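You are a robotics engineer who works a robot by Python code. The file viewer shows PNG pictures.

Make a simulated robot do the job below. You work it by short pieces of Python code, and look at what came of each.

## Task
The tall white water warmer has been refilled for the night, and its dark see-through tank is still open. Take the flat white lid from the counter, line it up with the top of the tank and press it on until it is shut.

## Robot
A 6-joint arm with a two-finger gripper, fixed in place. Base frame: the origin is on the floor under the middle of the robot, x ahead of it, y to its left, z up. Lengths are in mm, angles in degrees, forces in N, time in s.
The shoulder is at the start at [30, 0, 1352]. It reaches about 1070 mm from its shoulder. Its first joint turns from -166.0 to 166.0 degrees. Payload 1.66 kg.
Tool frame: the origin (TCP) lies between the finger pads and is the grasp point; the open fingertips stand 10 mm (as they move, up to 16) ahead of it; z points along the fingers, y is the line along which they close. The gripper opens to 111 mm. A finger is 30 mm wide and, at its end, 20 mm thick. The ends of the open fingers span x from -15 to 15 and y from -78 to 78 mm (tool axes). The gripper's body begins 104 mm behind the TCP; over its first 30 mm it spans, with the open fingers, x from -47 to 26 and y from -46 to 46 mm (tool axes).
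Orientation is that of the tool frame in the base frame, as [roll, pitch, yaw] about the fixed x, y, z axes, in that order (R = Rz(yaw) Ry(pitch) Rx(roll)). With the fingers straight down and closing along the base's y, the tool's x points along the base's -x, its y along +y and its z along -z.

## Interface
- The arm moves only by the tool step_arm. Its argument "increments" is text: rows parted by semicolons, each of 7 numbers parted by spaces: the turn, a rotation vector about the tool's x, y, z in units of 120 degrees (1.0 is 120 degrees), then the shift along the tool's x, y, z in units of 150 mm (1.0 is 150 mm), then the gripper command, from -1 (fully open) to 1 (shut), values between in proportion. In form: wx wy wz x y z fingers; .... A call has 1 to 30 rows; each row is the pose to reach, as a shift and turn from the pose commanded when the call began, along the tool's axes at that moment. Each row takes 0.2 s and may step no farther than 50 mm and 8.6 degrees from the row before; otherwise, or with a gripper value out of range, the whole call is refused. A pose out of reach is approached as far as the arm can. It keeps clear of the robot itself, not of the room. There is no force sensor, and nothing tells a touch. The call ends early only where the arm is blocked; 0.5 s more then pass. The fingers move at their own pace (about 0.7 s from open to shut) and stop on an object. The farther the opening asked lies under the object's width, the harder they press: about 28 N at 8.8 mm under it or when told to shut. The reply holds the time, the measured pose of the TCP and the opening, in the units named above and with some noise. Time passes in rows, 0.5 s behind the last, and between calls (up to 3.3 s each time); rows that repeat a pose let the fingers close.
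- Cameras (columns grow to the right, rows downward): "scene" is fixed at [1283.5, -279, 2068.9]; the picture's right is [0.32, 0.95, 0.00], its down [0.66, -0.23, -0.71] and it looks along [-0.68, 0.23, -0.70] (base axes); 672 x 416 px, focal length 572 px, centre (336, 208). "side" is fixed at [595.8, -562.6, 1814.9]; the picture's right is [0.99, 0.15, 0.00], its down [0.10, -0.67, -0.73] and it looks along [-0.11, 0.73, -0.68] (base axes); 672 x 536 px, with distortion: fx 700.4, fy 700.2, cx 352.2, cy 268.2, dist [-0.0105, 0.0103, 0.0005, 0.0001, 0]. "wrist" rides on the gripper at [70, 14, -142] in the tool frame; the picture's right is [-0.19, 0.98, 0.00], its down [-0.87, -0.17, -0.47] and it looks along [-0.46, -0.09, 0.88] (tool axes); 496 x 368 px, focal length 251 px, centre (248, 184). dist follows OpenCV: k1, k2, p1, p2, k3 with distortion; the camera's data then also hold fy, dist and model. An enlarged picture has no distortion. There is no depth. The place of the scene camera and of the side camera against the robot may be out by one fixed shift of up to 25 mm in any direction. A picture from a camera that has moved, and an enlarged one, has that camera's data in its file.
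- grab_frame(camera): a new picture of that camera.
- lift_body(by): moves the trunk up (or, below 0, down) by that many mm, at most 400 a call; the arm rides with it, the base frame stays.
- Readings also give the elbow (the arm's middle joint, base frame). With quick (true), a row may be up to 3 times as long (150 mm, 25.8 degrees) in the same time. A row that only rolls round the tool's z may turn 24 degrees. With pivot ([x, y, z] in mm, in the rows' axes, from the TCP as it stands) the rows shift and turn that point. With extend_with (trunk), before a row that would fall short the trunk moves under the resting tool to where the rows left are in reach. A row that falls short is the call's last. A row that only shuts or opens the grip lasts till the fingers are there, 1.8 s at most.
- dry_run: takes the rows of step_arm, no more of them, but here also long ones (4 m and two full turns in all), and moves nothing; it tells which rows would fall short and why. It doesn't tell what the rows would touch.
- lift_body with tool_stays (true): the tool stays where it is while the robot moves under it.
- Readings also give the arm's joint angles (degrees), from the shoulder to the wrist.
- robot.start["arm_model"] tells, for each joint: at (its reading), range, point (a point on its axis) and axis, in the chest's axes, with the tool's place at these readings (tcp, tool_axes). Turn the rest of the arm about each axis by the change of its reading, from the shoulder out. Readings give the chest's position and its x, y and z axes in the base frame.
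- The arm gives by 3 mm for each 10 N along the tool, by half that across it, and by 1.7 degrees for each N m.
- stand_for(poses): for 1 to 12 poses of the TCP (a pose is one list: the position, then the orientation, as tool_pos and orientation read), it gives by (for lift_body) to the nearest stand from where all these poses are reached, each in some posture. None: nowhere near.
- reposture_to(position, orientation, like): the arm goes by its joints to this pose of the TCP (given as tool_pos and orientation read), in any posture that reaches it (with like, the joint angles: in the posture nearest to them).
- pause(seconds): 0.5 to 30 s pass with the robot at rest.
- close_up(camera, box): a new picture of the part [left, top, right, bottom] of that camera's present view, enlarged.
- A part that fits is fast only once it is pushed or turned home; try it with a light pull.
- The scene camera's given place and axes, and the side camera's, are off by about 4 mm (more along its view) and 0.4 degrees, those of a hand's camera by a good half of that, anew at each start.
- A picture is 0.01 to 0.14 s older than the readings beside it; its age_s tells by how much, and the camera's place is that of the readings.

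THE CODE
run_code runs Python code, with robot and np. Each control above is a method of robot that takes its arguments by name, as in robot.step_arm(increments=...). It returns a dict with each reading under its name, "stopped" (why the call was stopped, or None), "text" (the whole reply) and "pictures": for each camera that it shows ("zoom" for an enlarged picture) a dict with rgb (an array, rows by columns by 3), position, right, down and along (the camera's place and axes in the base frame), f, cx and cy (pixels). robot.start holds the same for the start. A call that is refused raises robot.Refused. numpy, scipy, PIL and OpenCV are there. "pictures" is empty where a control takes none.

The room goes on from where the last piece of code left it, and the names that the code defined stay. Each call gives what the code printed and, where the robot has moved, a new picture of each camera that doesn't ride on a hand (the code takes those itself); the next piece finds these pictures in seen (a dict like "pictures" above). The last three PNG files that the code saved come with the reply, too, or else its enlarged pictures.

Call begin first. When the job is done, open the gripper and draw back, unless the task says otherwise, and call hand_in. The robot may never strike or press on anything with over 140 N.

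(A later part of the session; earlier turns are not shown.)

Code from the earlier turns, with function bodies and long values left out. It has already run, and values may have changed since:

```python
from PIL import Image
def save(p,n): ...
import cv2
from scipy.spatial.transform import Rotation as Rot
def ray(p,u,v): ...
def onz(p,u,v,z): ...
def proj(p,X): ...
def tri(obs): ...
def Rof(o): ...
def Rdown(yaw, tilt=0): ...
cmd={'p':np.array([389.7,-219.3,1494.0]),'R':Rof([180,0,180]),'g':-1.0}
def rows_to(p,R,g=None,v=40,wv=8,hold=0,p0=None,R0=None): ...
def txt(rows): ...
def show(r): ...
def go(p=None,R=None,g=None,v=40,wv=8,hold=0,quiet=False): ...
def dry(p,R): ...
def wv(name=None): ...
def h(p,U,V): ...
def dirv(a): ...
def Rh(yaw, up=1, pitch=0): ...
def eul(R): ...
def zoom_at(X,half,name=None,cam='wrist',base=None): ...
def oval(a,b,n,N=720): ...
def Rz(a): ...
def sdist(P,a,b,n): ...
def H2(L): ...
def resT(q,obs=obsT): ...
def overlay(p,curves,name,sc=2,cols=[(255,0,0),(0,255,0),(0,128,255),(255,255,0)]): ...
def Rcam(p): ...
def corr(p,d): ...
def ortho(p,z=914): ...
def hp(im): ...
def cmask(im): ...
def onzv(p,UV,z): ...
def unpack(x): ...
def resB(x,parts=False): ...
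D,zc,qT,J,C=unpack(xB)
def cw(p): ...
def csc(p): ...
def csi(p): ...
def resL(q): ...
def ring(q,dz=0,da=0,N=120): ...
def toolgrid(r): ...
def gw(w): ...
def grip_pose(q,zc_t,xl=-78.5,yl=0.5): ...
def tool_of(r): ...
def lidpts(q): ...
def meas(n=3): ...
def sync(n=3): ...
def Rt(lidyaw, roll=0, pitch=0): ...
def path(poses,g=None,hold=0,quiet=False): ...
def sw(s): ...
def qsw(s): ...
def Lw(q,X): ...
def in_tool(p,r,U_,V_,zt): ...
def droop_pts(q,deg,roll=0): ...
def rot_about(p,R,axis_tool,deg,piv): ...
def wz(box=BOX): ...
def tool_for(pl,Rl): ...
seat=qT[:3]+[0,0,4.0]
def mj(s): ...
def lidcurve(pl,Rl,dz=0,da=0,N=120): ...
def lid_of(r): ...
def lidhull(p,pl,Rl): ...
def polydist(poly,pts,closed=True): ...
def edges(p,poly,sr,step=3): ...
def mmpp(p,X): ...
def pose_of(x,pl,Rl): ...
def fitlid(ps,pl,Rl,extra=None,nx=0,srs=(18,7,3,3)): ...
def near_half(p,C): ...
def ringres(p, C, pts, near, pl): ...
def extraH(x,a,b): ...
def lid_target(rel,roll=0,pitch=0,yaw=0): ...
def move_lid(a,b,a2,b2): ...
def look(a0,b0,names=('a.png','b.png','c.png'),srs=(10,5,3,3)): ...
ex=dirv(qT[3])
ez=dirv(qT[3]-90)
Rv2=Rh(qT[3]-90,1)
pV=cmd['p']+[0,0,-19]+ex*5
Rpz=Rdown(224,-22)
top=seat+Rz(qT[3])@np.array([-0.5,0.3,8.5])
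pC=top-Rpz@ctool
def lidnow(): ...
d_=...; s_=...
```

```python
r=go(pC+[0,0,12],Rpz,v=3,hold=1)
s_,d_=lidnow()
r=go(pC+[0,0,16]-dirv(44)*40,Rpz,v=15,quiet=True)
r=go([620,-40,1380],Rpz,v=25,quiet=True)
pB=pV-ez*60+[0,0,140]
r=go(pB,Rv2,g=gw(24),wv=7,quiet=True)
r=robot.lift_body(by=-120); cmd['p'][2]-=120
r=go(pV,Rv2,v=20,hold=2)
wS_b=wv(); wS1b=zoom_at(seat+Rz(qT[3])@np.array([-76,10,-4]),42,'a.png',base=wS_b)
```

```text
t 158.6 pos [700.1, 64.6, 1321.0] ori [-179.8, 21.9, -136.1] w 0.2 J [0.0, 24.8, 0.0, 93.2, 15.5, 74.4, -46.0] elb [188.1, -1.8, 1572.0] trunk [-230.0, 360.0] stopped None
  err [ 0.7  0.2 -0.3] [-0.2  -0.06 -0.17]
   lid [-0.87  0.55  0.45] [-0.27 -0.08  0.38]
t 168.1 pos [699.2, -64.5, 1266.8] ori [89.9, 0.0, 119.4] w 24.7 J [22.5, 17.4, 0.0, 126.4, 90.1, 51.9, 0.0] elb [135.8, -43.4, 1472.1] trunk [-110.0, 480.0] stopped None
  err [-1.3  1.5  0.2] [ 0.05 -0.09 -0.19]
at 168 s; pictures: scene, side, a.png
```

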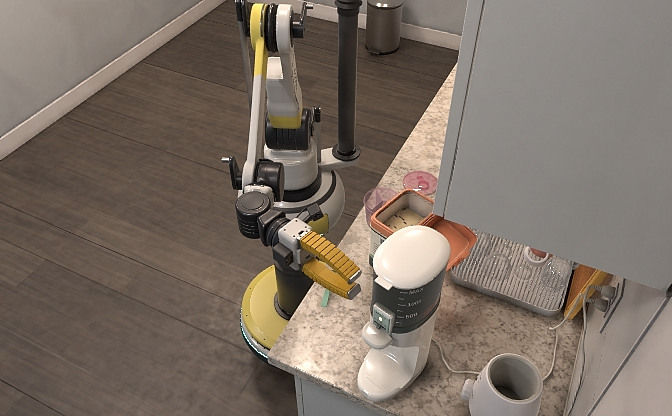

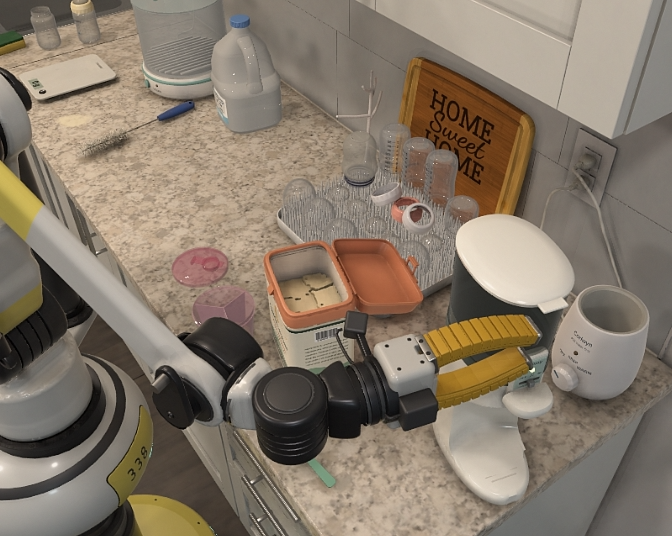

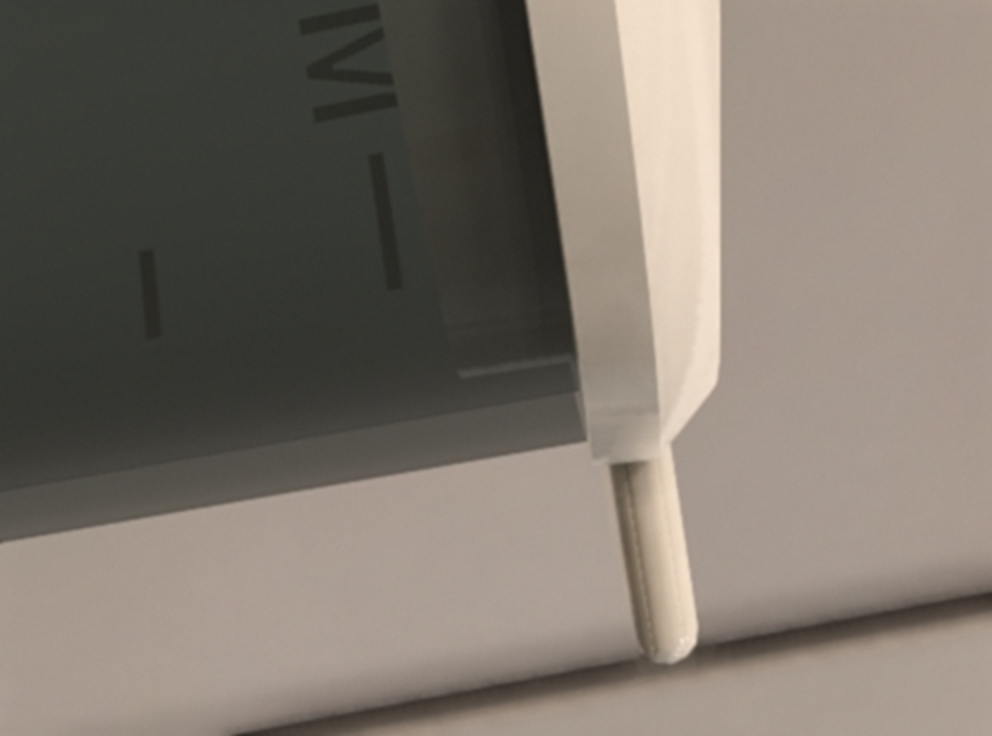

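```python
pT=np.array([735.6,-26.5,1288.0])-ex*2.5
r=go(pT-ez*45-ex*3,Rv2,v=15,quiet=True)
r=go(pT,Rv2,v=10,hold=1)
BX=[206,130,290,192]
ims=[wz(BX)['rgb']]
for z in (1291,1292.5,1294):
    r=go([pT[0],pT[1],z],Rv2,v=1,hold=1,quiet=True); print(z,r['tool_pos'],r['orientation'],r['width']); lidnow(); ims.append(wz(BX)['rgb'])
Image.fromarray(np.vstack([np.hstack(ims[:2]),np.hstack(ims[2:])])).save('a.png')
```

```text
t 170.3 pos [736.1, -27.7, 1287.7] ori [89.9, 0.0, 119.4] w 24.7 J [17.1, 18.3, 0.0, 121.7, 90.1, 46.5, 0.0] elb [141.4, -31.4, 1468.7] trunk [-110.0, 480.0] stopped None
  err [-0.7  1.  -0.3] [ 0.05 -0.09 -0.19]
1291 [736.5, -28.1, 1291.3] [89.9, -0.1, 119.4] 24.7
   lid [-1.08  0.55  0.57] [-0.27 -0.19  0.39]
1292.5 [736.0, -26.6, 1292.5] [89.9, -0.1, 119.4] 24.7
   lid [-1.08  0.55  0.56] [-0.26 -0.22  0.36]
1294 [736.9, -29.0, 1294.0] [89.9, -0.1, 119.4] 24.7
   lid [-1.07  0.55  0.56] [-0.26 -0.2   0.41]
at 173 s; pictures: scene, side, a.png
```

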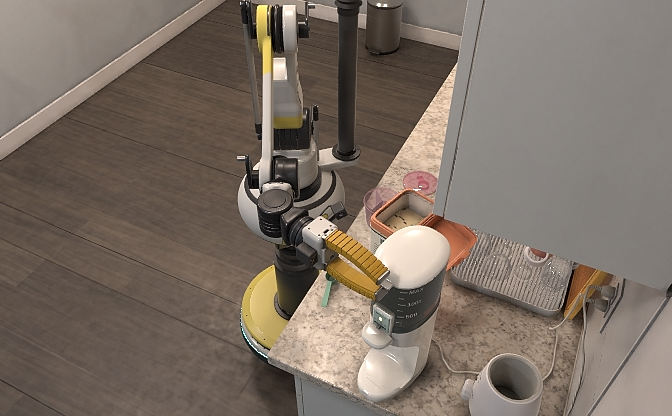

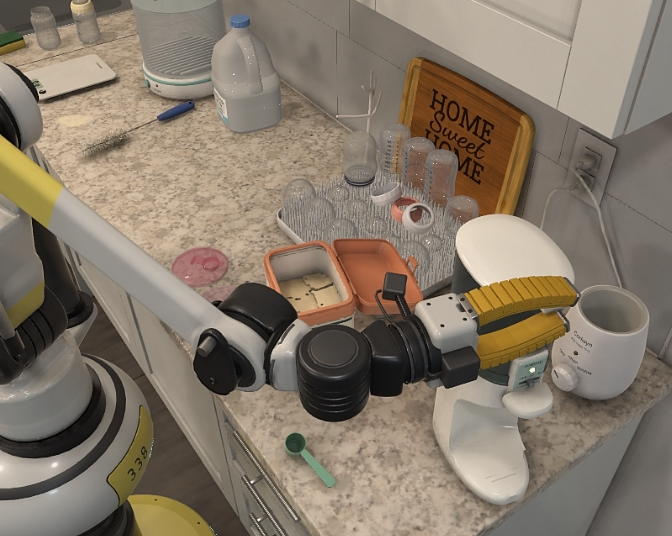

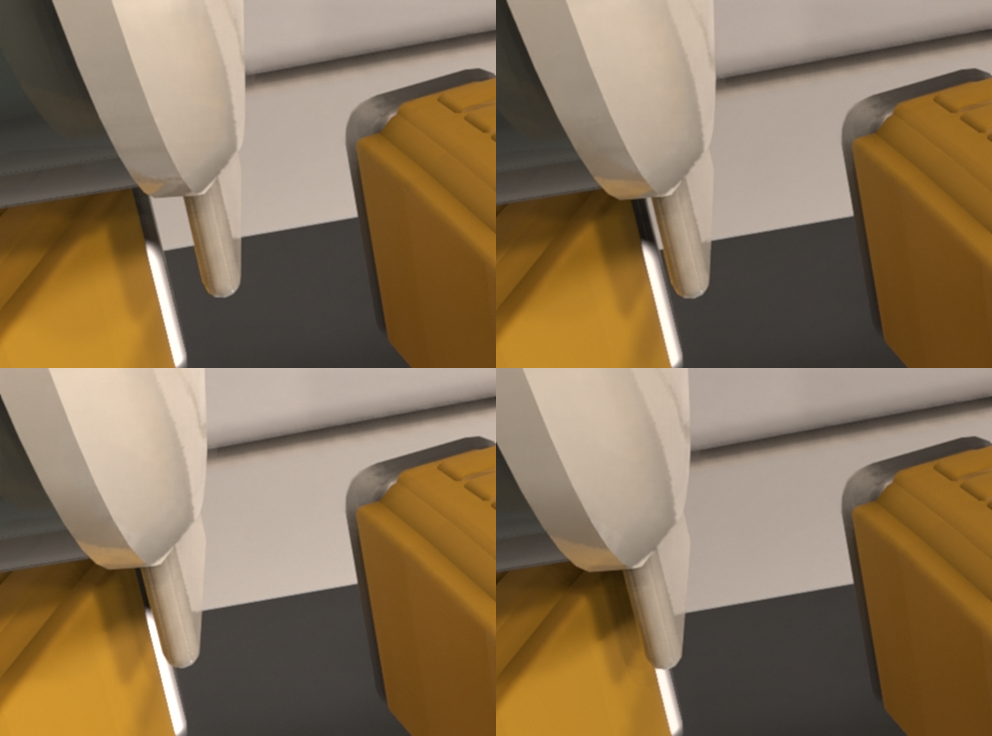

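```python
def nailcol(im):
    row=im[335:350,120:220].astype(float).mean(0)[:,0]; g=row[:-3]-row[3:]; return 120+g.argmax()+1.5
print([nailcol(i) for i in ims]); ims2=[]
for z in (1294.7,1295.4,1296.1,1296.8):
    r=go([pT[0],pT[1],z],Rv2,v=1,hold=1,quiet=True); im=wz(BX)['rgb']; ims2.append(im); print(z,r['tool_pos'],r['orientation'],r['width'],nailcol(im)); lidnow()
    if nailcol(ims[-1])-nailcol(im)>=6: break
while len(ims2)<4: ims2.append(ims2[-1]*0)
Image.fromarray(np.vstack([np.hstack(ims2[:2]),np.hstack(ims2[2:])])).save('a.png')
```

```text
[np.float64(182.5), np.float64(182.5), np.float64(182.5), np.float64(182.5)]
1294.7 [735.4, -26.9, 1294.5] [89.9, -0.1, 119.4] 24.7 182.5
   lid [-1.06  0.55  0.57] [-0.26 -0.19  0.4 ]
1295.4 [736.7, -27.5, 1295.9] [90.0, 0.0, 119.4] 24.7 182.5
   lid [-1.05  0.55  0.8 ] [-0.29 -0.02  0.4 ]
1296.1 [736.7, -27.5, 1296.0] [89.9, 0.0, 119.4] 24.7 182.5
   lid [-1.01  0.55  0.92] [-0.27  0.1   0.41]
1296.8 [736.0, -27.8, 1297.8] [89.9, 0.0, 119.4] 24.7 182.5
   lid [-1.02  0.52  1.07] [-0.3   0.21  0.44]
at 175 s; pictures: scene, side, a.png
```

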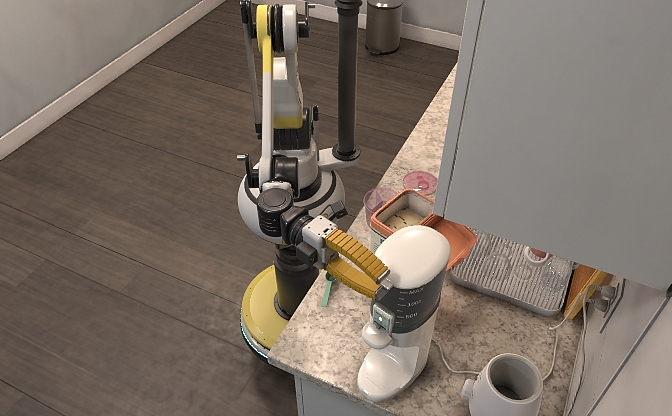

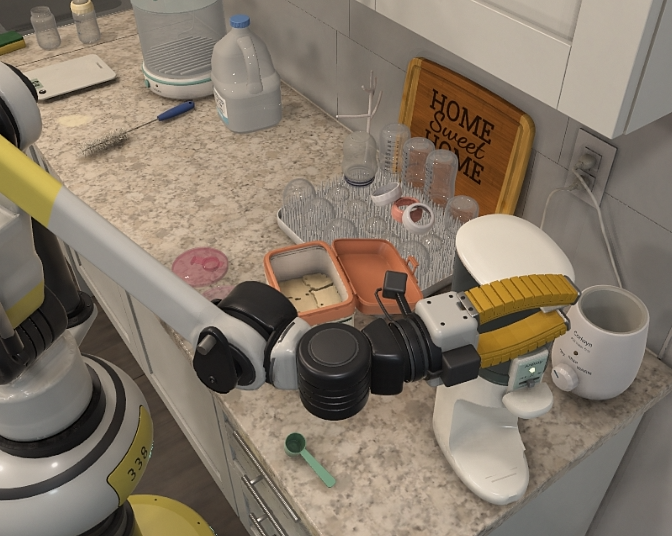

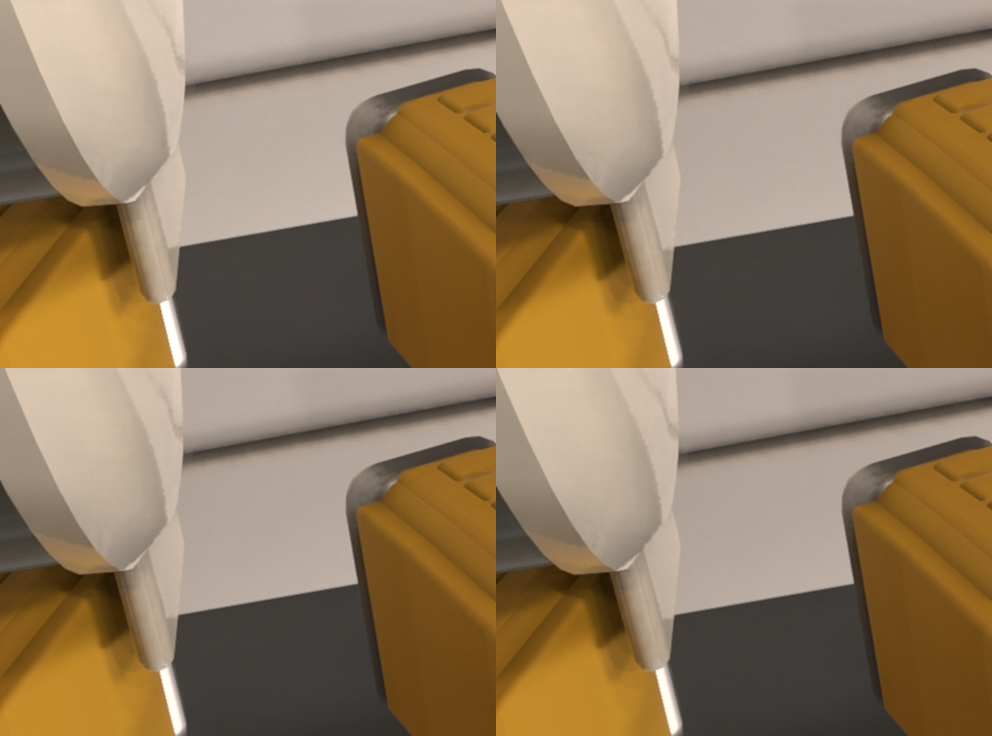

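```python
def track(ref,cur,box,sr=25):
    x0,y0,x1,y1=box; g0=cv2.cvtColor(ref,cv2.COLOR_RGB2GRAY);g1=cv2.cvtColor(cur,cv2.COLOR_RGB2GRAY)
    c=cv2.matchTemplate(g1[y0-sr:y1+sr,x0-sr:x1+sr],g0[y0:y1,x0:x1],cv2.TM_CCOEFF_NORMED); _,mx,_,(u,v)=cv2.minMaxLoc(c)
    du=0.5*(c[v,u-1]-c[v,u+1])/(c[v,u-1]-2*mx+c[v,u+1]); dv=0.5*(c[v-1,u]-c[v+1,u])/(c[v-1,u]-2*mx+c[v+1,u])
    return np.array([u+du-sr,v+dv-sr])
def sz(): return robot.close_up(camera='side',box=[405,270,517,360])['pictures']['zoom']
ref=sz(); save(ref,'b.png')
Xg=cmd['p']-ez*120+[0,0,46]; k=(proj(csi(ref),Xg+[0,0,1])-proj(csi(ref),Xg))[0]; print(k)
ims3=[]
for z in (1297.8,1298.8,1299.8):
    r=go([pT[0],pT[1],z],Rv2,v=1,hold=2,quiet=True); im=wz(BX)['rgb']; ims3.append(im)
    d=track(ref['rgb'],sz()['rgb'],(90,150,360,400))
    print(z,r['tool_pos'],r['width'],nailcol(im),'true rise',round(d[1]/k[1],2)); lidnow()
Image.fromarray(np.hstack(ims3)).save('a.png')
```

```text
[ 0.68986233 -4.34241764]
1297.8 [736.8, -28.6, 1298.6] 24.7 182.5 true rise 0.7
   lid [-1.49  0.9   1.79] [-0.36  0.78  0.19]
1298.8 [737.6, -27.4, 1298.4] 24.7 182.5 true rise 2.62
   lid [-0.88  0.51  2.23] [-0.36  1.07  0.43]
1299.8 [735.8, -28.1, 1299.8] 24.7 182.5 true rise 2.68
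   lid [-1.43  0.92  2.68] [-0.46  1.42  0.1 ]
at 177 s; pictures: scene, side, b.png, a.png
```

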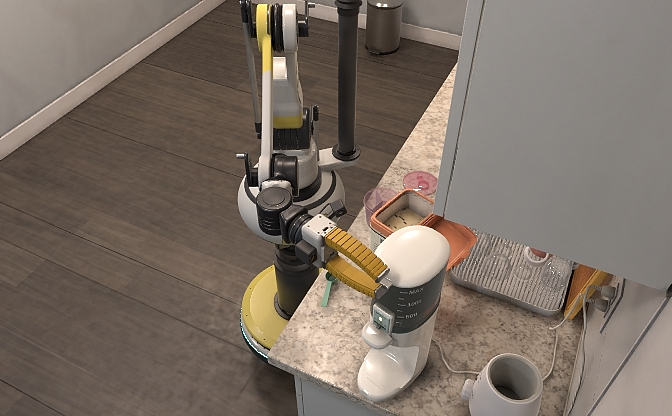

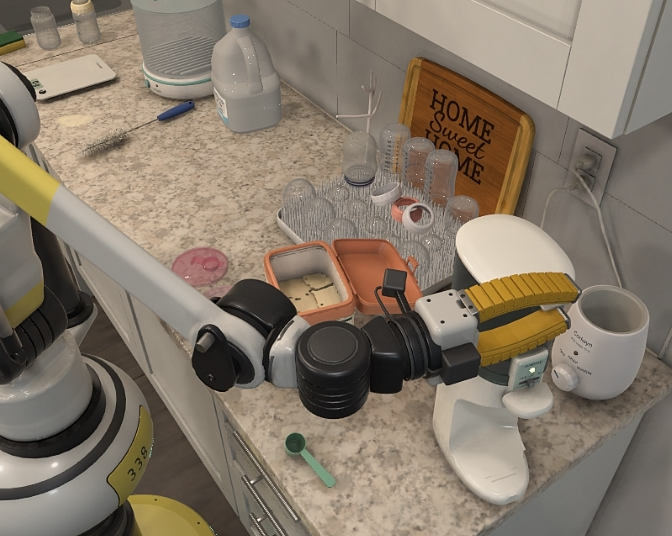

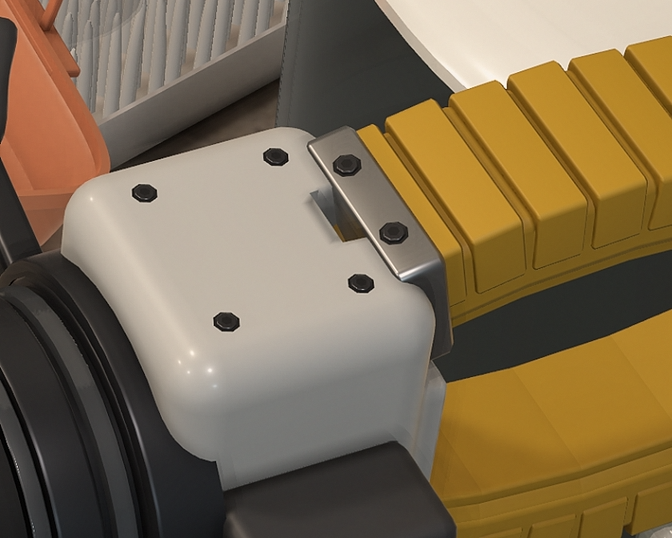

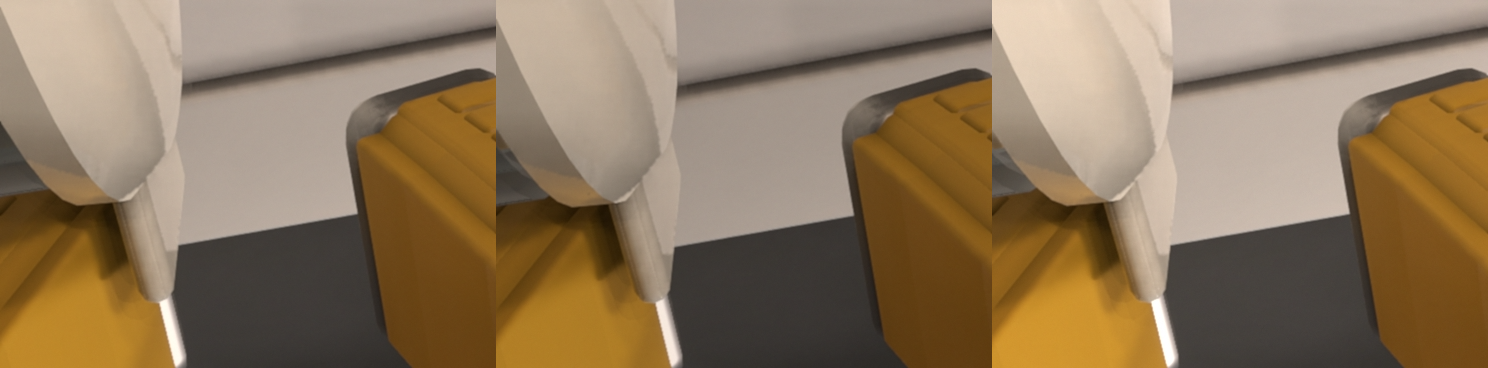

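```python
def subedge(im,rows,c0_,c1_,sign):
    out=[]
    for rr in rows:
        v=im[rr,c0_:c1_].astype(float)[:,2]; g=np.clip(sign*np.diff(v),0,None); k=g.argmax(); lo,hi=max(k-3,0),k+4
        out.append(c0_+(g[lo:hi]*np.arange(lo,lo+len(g[lo:hi]))).sum()/g[lo:hi].sum())
    return np.mean(out)
for z,im in zip([1288,1291,1292.5,1294,1294.7,1295.4,1296.1,1296.8,1297.8,1298.8,1299.8],ims+ims2+ims3):
    print(z,'lower nail',round(subedge(im,range(320,355),150,200,1),2),'upper finger',round(subedge(im,range(150,200),335,370,-1),2),'tab far edge',round(subedge(im,range(255,280),165,260,-1),2))
```

```text
1288 lower nail 166.85 upper finger 350.01 tab far edge 216.45
1291 lower nail 166.87 upper finger 350.01 tab far edge 196.25
1292.5 lower nail 166.81 upper finger 350.03 tab far edge 199.46
1294 lower nail 166.86 upper finger 350.02 tab far edge 186.39
1294.7 lower nail 166.84 upper finger 350.03 tab far edge 176.83
1295.4 lower nail 166.86 upper finger 349.97 tab far edge 175.26
1296.1 lower nail 166.62 upper finger 350.26 tab far edge 175.22
1296.8 lower nail 166.64 upper finger 350.25 tab far edge 175.21
1297.8 lower nail 166.6 upper finger 350.27 tab far edge 175.04
1298.8 lower nail 166.61 upper finger 350.27 tab far edge 175.17
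1299.8 lower nail 166.52 upper finger 350.27 tab far edge 175.06
at 177 s; pictures: none, as the robot has not moved
```

```python
r=go([pT[0],pT[1],1288],Rv2,v=1.5,hold=1,quiet=True)
lidnow()
r=go(cmd['p']-ez*45-ex*3,Rv2,v=10,quiet=True)
lidnow()
r=go(pV+[0,0,-2],Rv2,v=8,hold=2)
wS_c=wv(); print(wS_c['position']); wS1c=zoom_at(seat+Rz(qT[3])@np.array([-76,10,-4]),24,'a.png',base=wS_c)
r=go(pV+[0,0,-10],Rv2,v=8,hold=2)
wS_d=wv('c.png'); wS1d=zoom_at(seat+Rz(qT[3])@np.array([-76,10,-4]),42,'b.png',base=wS_d)
```

```text
   lid [-1.16  0.56  0.56] [-0.26 -0.17  0.37]
   lid [-0.99  0.54  0.54] [-0.22 -0.06  0.39]
t 181.6 pos [700.9, -65.4, 1265.4] ori [89.9, -0.1, 119.4] w 24.7 J [22.6, 17.7, 0.0, 126.9, 90.2, 52.0, 0.0] elb [133.7, -40.0, 1471.3] trunk [-110.0, 480.0] stopped None
  err [0.4 0.6 0.8] [ 0.14 -0.04 -0.19]
[ 540.7  -72.7 1278.1]
t 182.3 pos [700.3, -65.3, 1256.2] ori [89.9, 0.0, 119.4] w 24.7 J [22.5, 18.4, 0.0, 128.2, 90.2, 51.9, 0.0] elb [139.8, -46.6, 1469.4] trunk [-110.0, 480.0] stopped None
  err [-0.2  0.7 -0.4] [ 0.05 -0.09 -0.19]
at 182 s; pictures: scene, side, a.png, c.png, b.png
```

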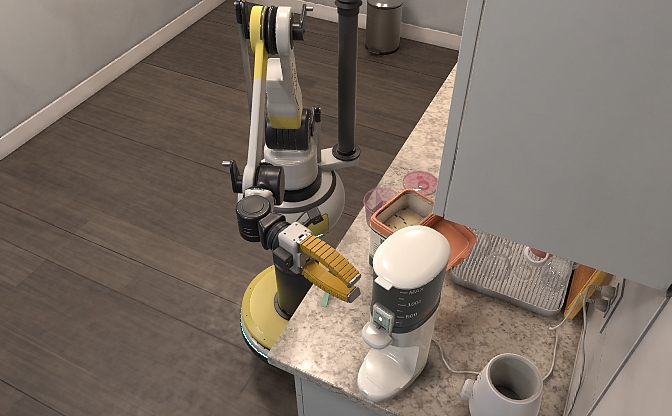

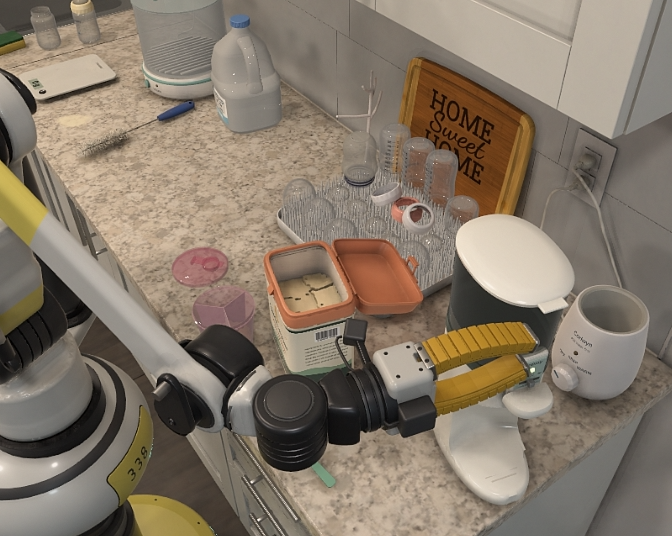

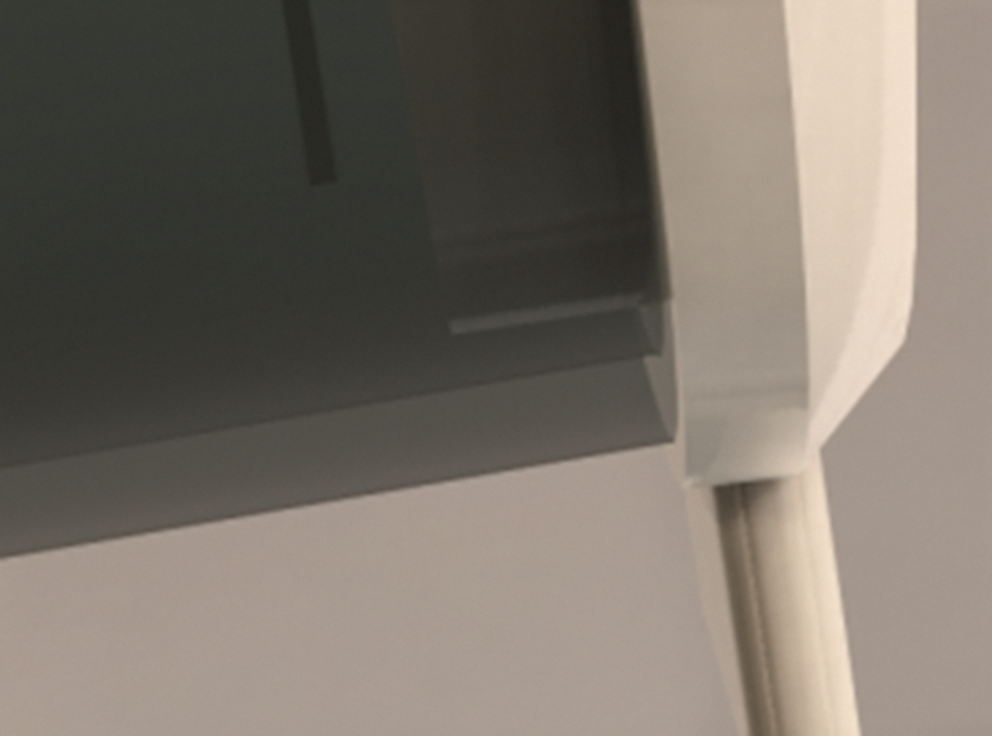

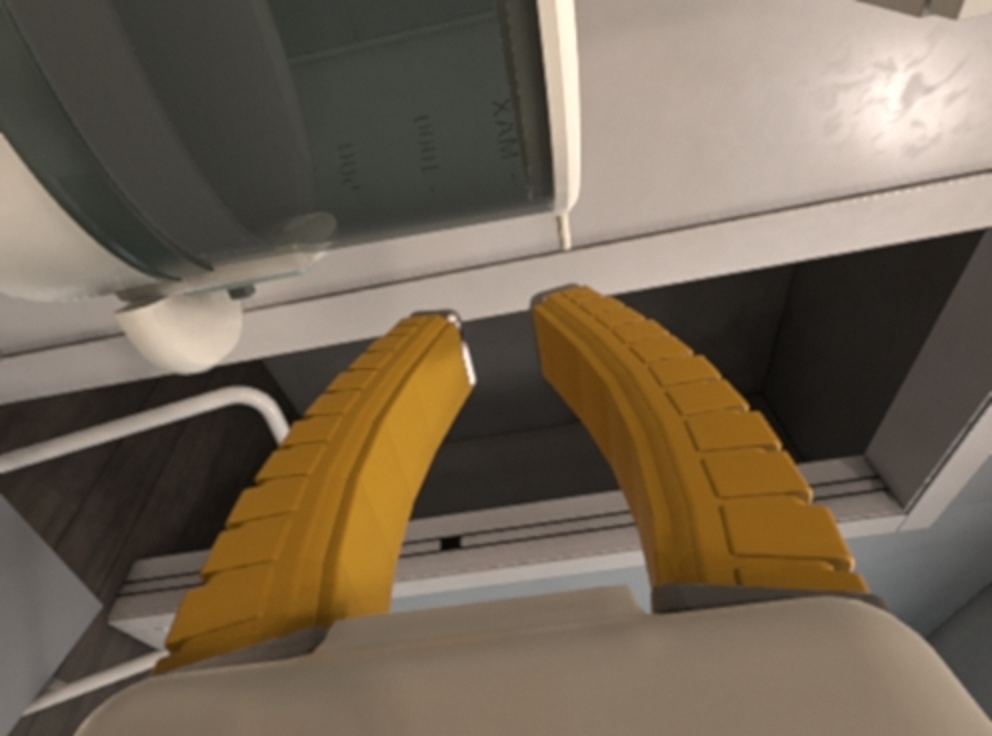

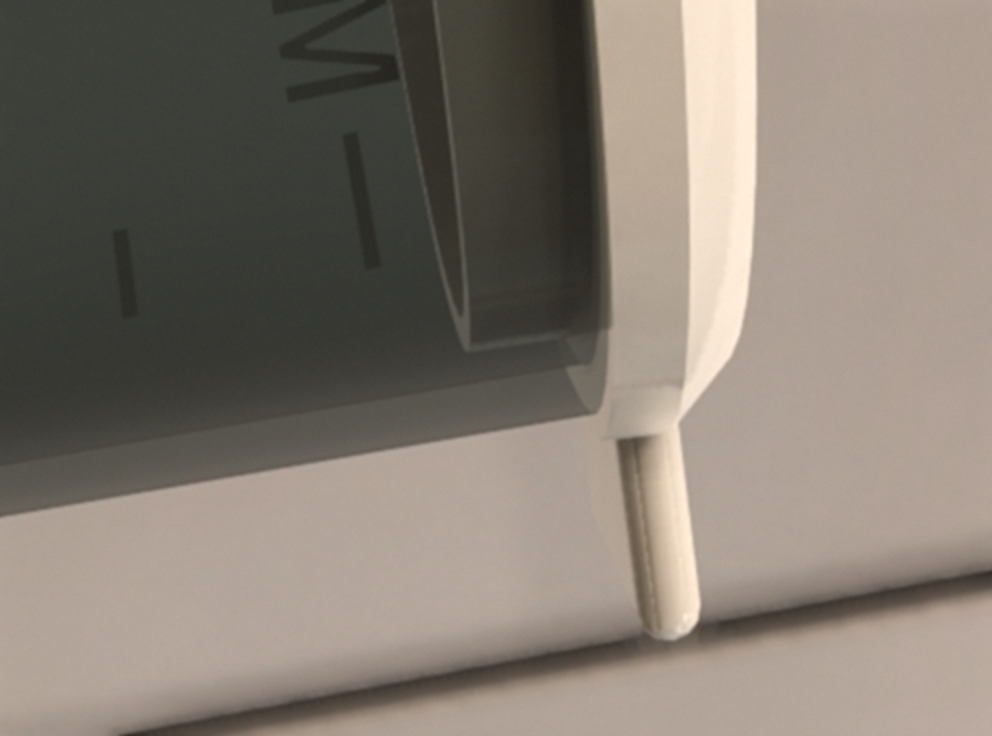

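```python
def to_press():
    go(pV-ez*60+[0,0,20],Rv2,v=20,quiet=True)
    robot.lift_body(by=120); cmd['p'][2]+=120
    go([620,-40,1380],Rpz,g=1,wv=7,quiet=True)
    go(pC+[0,0,16]-dirv(44)*40,Rpz,v=25,quiet=True)
    return go(pC+[0,0,8],Rpz,v=10,hold=1)
def lidrel():
    s_=zoom_at(seat+[0,0,5],62,None,'scene'); d_=zoom_at(seat+[0,0,5],90,None,'side')
    a0,b0=lid_target([-0.5,0.3,0.3]); x,E,s=fitlid([csc(s_),csi(d_)],a0,b0,srs=(7,3,3)); a,b=pose_of(x,a0,b0)
    return np.round(np.r_[(a-seat)@Rz(qT[3]),Rot.from_matrix(Rz(qT[3]).T@b).as_rotvec(degrees=True)],2)
r=to_press()
r=go(pC+[0,0,-3.0],Rpz,v=1.5,hold=1); print(lidrel())
ey=dirv(qT[3]+90)
for k in range(4):
    r=go(cmd['p']+ex*0.6-ey*0.3,hold=1,quiet=True); L_=lidrel(); print(r['tool_pos'],np.round(np.array(r['tool_pos'])-cmd['p'],1),L_)
    if L_[0]>-0.2: break
```

```text
t 192.2 pos [698.5, 65.2, 1315.8] ori [179.9, 21.8, -136.1] w 0.0 J [0.0, 25.0, 0.0, 93.8, 15.6, 74.7, -46.0] elb [187.9, -1.1, 1573.8] trunk [-230.0, 360.0] stopped None
  err [-0.9  0.8 -1.5] [-0.07  0.21 -0.06]
t 194.1 pos [698.9, 65.3, 1307.5] ori [179.9, 21.9, -136.0] w 0.0 J [0.0, 25.2, 0.0, 95.2, 15.7, 74.5, -46.0] elb [188.2, -0.8, 1572.1] trunk [-230.0, 360.0] stopped None
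  err [-0.5  0.9  1.2] [-0.    0.14  0.04]
[-0.92  0.61  0.39 -0.26 -0.03  0.38]
[699.0, 65.4, 1307.5] [-0.3  0.3  1.2] [-0.92  0.61  0.39 -0.24 -0.03  0.38]
[699.0, 65.4, 1307.6] [-0.3 -0.4  1.3] [-0.93  0.59  0.4  -0.24 -0.05  0.34]
[699.0, 65.4, 1307.6] [-0.3 -1.   1.3] [-0.91  0.57  0.38 -0.24 -0.04  0.34]
[698.9, 67.9, 1307.5] [-0.3  0.8  1.2] [ 0.1   0.71  0.39 -0.26 -0.05  0.48]
at 196 s; pictures: scene, side, 489_zoom.png, 492_zoom.png, 494_zoom.png
```

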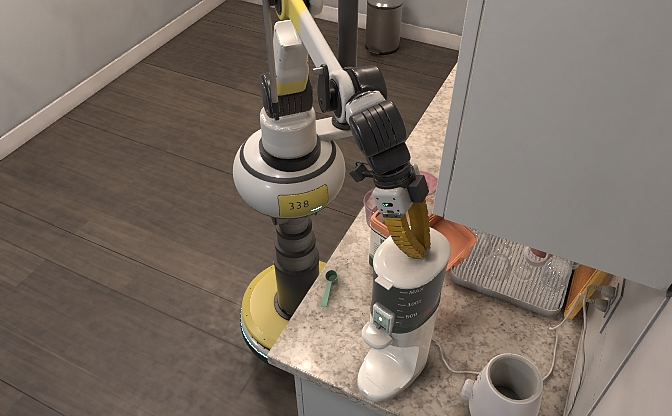

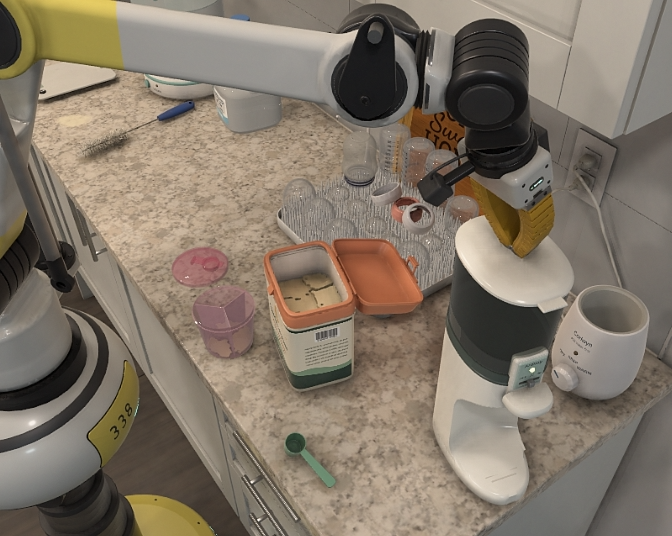

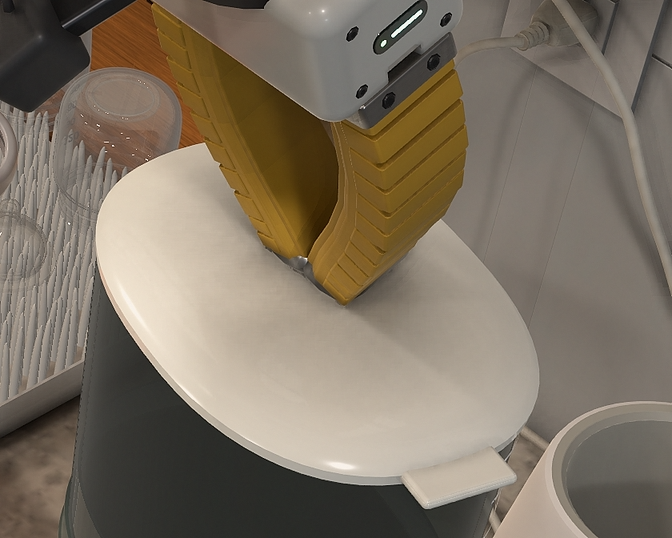

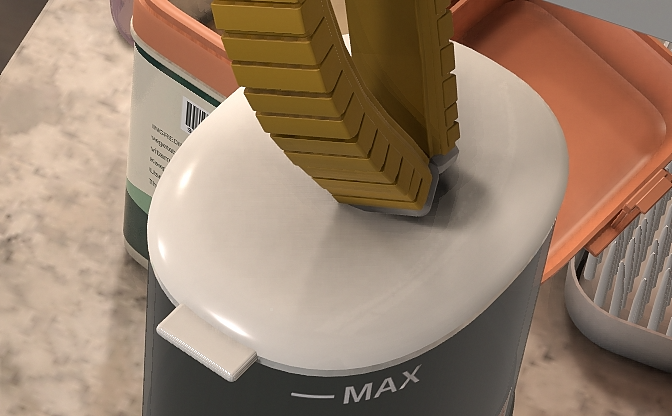

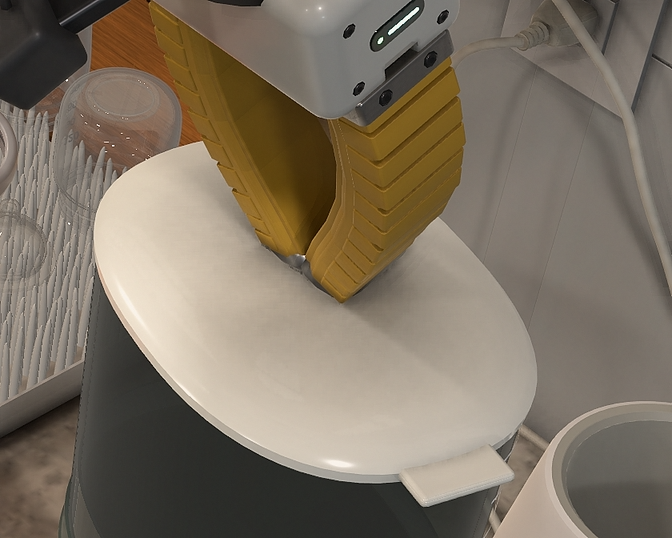

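```python
for k in range(4):
    r=go(cmd['p']-ey*0.6,hold=1,quiet=True); L_=lidrel(); print(r['tool_pos'],np.round(np.array(r['tool_pos'])-cmd['p'],1),L_)
    if L_[1]<0.3: break
pL0=cmd['p'].copy()
for dz in (-6,-12,-18):
    r=go(pL0+[0,0,dz]+dirv(44)*(-dz*0.17),v=1.5,hold=3,quiet=True); print(dz,r['tool_pos'],np.round(np.array(r['tool_pos'])-cmd['p'],1),r['stopped'],lidrel())
    if r['stopped']: break
s_,d_=lidnow(); overlay(d_,[],'a.png')
r=go(pL0,v=3,hold=1,quiet=True); print('released',r['tool_pos'],np.round(np.array(r['tool_pos'])-cmd['p'],1),lidrel())
```

```text
[699.2, 68.1, 1307.7] [-0.5  0.7  1.4] [ 0.3   0.44  0.39 -0.28 -0.04  0.44]
[699.8, 68.1, 1308.0] [-0.5  0.4  1.7] [ 0.64 -0.34  0.4  -0.24 -0.13  0.38]
-6 [701.0, 67.9, 1307.4] [ 0.  -0.5  7.1] None [ 0.68 -0.27  0.41 -0.21 -0.06  0.37]
-12 [700.0, 68.0, 1305.1] [-1.7 -1.1 10.8] None [ 0.78 -0.17  0.4  -0.26 -0.04  0.36]
-18 [699.8, 69.0, 1303.1] [-2.7 -0.8 14.8] None [ 0.92  0.09  0.37 -0.3  -0.04  0.42]
   lid [0.92 0.08 0.37] [-0.29 -0.05  0.42]
released [699.0, 67.7, 1309.5] [-1.3  0.   3.2] [ 0.83 -0.12  0.43 -0.22 -0.07  0.34]
at 204 s; pictures: scene, side, a.png
```

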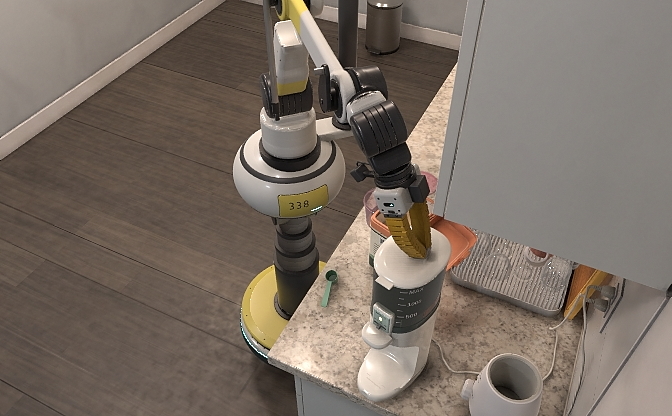

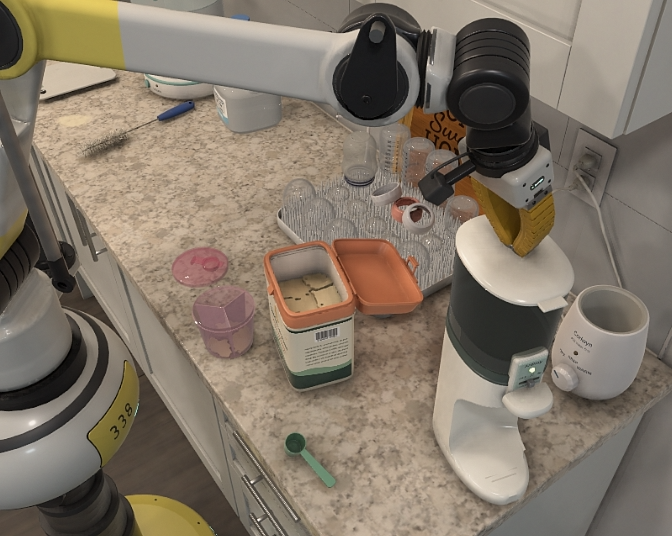

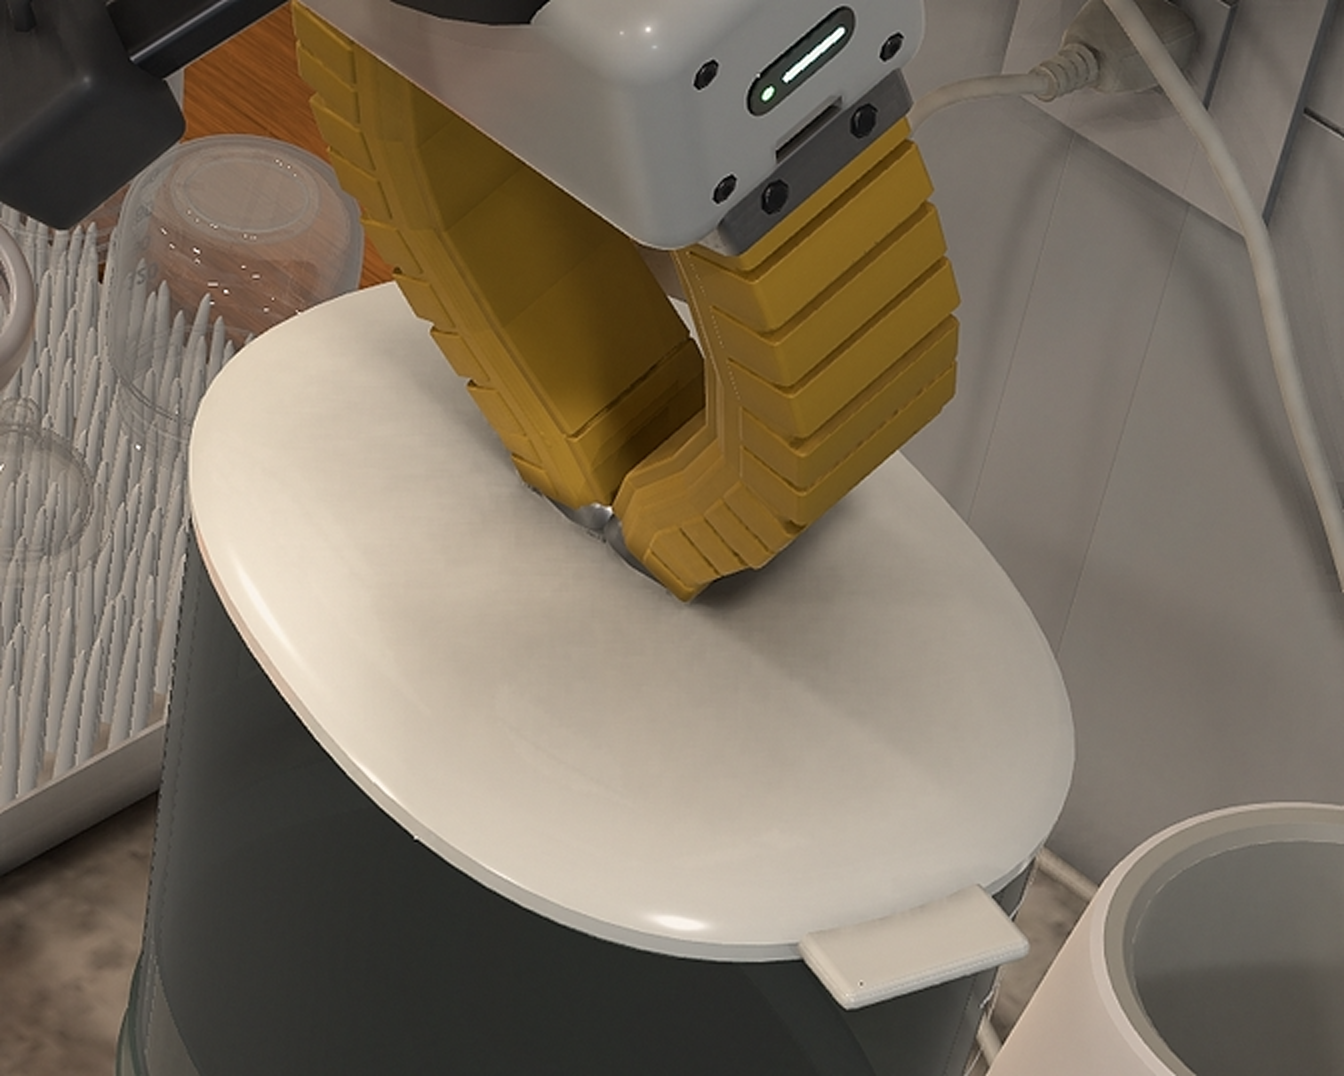

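```python
r=go(pL0+[0,0,6],v=3,hold=1,quiet=True)
r=go(pL0,v=1.5,hold=1,quiet=True); print(r['tool_pos'],np.round(np.array(r['tool_pos'])-cmd['p'],1),lidrel())
for k in range(5):
    r=go(cmd['p']-ex*0.7,hold=1,quiet=True); L_=lidrel(); print(r['tool_pos'],np.round(np.array(r['tool_pos'])-cmd['p'],1),L_)
    if L_[0]<0.2: break
save(robot.grab_frame(camera='scene')['pictures']['scene'],'a.png')
```

```text
[700.6, 69.1, 1308.6] [0.3 1.4 2.3] [ 0.83 -0.01  0.41 -0.25 -0.05  0.4 ]
[700.3, 68.9, 1308.5] [-0.3  1.8  2.2] [ 0.83  0.28  0.49 -0.28 -0.04  0.34]
[700.6, 69.0, 1308.6] [-0.4  2.5  2.3] [ 0.8  -0.07  0.44 -0.24 -0.09  0.37]
[700.3, 68.7, 1308.6] [-1.   2.8  2.3] [ 0.77  0.04  0.42 -0.24 -0.1   0.45]
[700.7, 67.8, 1308.1] [-0.9  2.6  1.8] [ 0.77 -0.03  0.43 -0.23 -0.09  0.37]
[701.1, 67.0, 1308.2] [-0.9  2.4  1.9] [ 0.81 -0.12  0.4  -0.24 -0.07  0.36]
at 209 s; pictures: scene, side, a.png
```

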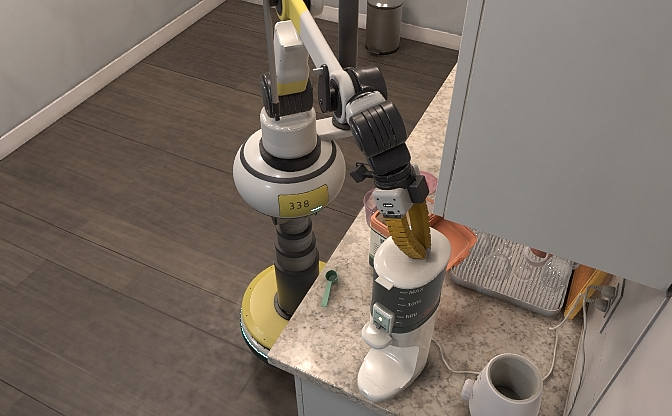

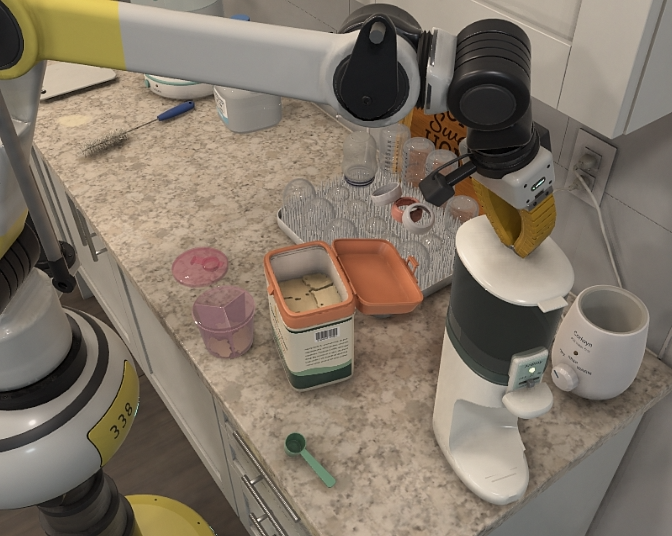

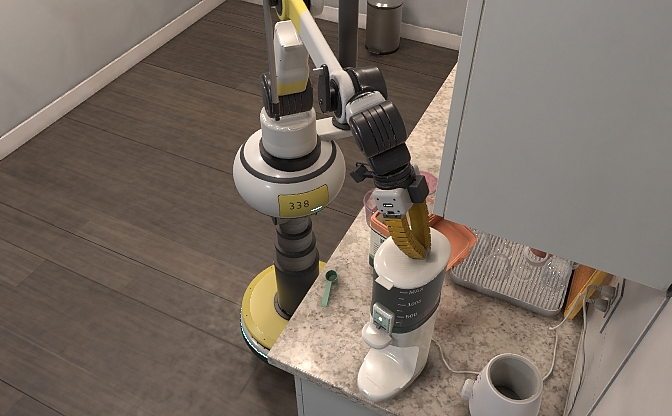

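```python
def to_tab():
    go(pC+[0,0,12],Rpz,v=4,quiet=True)
    go(pC+[0,0,16]-dirv(44)*40,Rpz,v=15,quiet=True)
    go([620,-40,1380],Rpz,v=25,quiet=True)
    go(pB,Rv2,g=gw(24),wv=7,quiet=True)
    robot.lift_body(by=-120); cmd['p'][2]-=120
    go(pT-ez*100-ex*10,Rv2,v=25,quiet=True)
    go(pT-ez*45-ex*3,Rv2,v=15,quiet=True)
    return go(pT,Rv2,v=10,hold=1)
r=go(cmd['p']+[0,0,6],v=2,quiet=True)
r=to_tab()
def probe(z):
    r=go([pT[0],pT[1],z],Rv2,v=1,hold=2,quiet=True); im=wz(BX)['rgb']
    lo,up,tb=subedge(im,range(320,355),150,200,1),subedge(im,range(150,200),335,370,-1),subedge(im,range(255,280),165,260,-1)
    print(z,r['tool_pos'],r['width'],'lower %.2f upper %.2f tab %.2f'%(lo,up,tb),lidrel()); return im,lo
pi=[]
for z in (1292.5,1294,1295,1296,1297):
    im,lo=probe(z); pi.append(im)
    if z==1292.5: lo0=lo
    if lo0-lo>2: break
Image.fromarray(np.hstack(pi[-3:])).save('a.png')
```

```text
t 222.3 pos [737.3, -27.8, 1288.1] ori [90.1, 0.0, 119.4] w 24.8 J [17.1, 18.2, 0.0, 121.4, 89.9, 46.5, 0.0] elb [141.4, -36.0, 1467.6] trunk [-110.0, 480.0] stopped None
  err [0.5 0.9 0.1] [-0.05  0.09 -0.19]
1292.5 [736.8, -28.0, 1292.7] 24.8 lower 166.85 upper 350.03 tab 192.64 [ 0.6  -0.15  0.56 -0.27 -0.21  0.38]
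1294 [738.1, -27.1, 1294.0] 24.8 lower 166.85 upper 350.04 tab 189.69 [ 0.62 -0.16  0.57 -0.24 -0.18  0.38]
1295 [736.6, -29.4, 1294.0] 24.8 lower 166.87 upper 350.04 tab 181.67 [ 0.62 -0.16  0.58 -0.24 -0.17  0.38]
1296 [736.2, -28.8, 1294.2] 24.8 lower 166.85 upper 350.04 tab 169.26 [ 0.63 -0.16  0.57 -0.25 -0.19  0.38]
1297 [736.0, -28.9, 1295.3] 24.8 lower 166.62 upper 350.28 tab 167.09 [ 0.69 -0.12  0.81 -0.2   0.01  0.35]
at 227 s; pictures: scene, side, a.png
```

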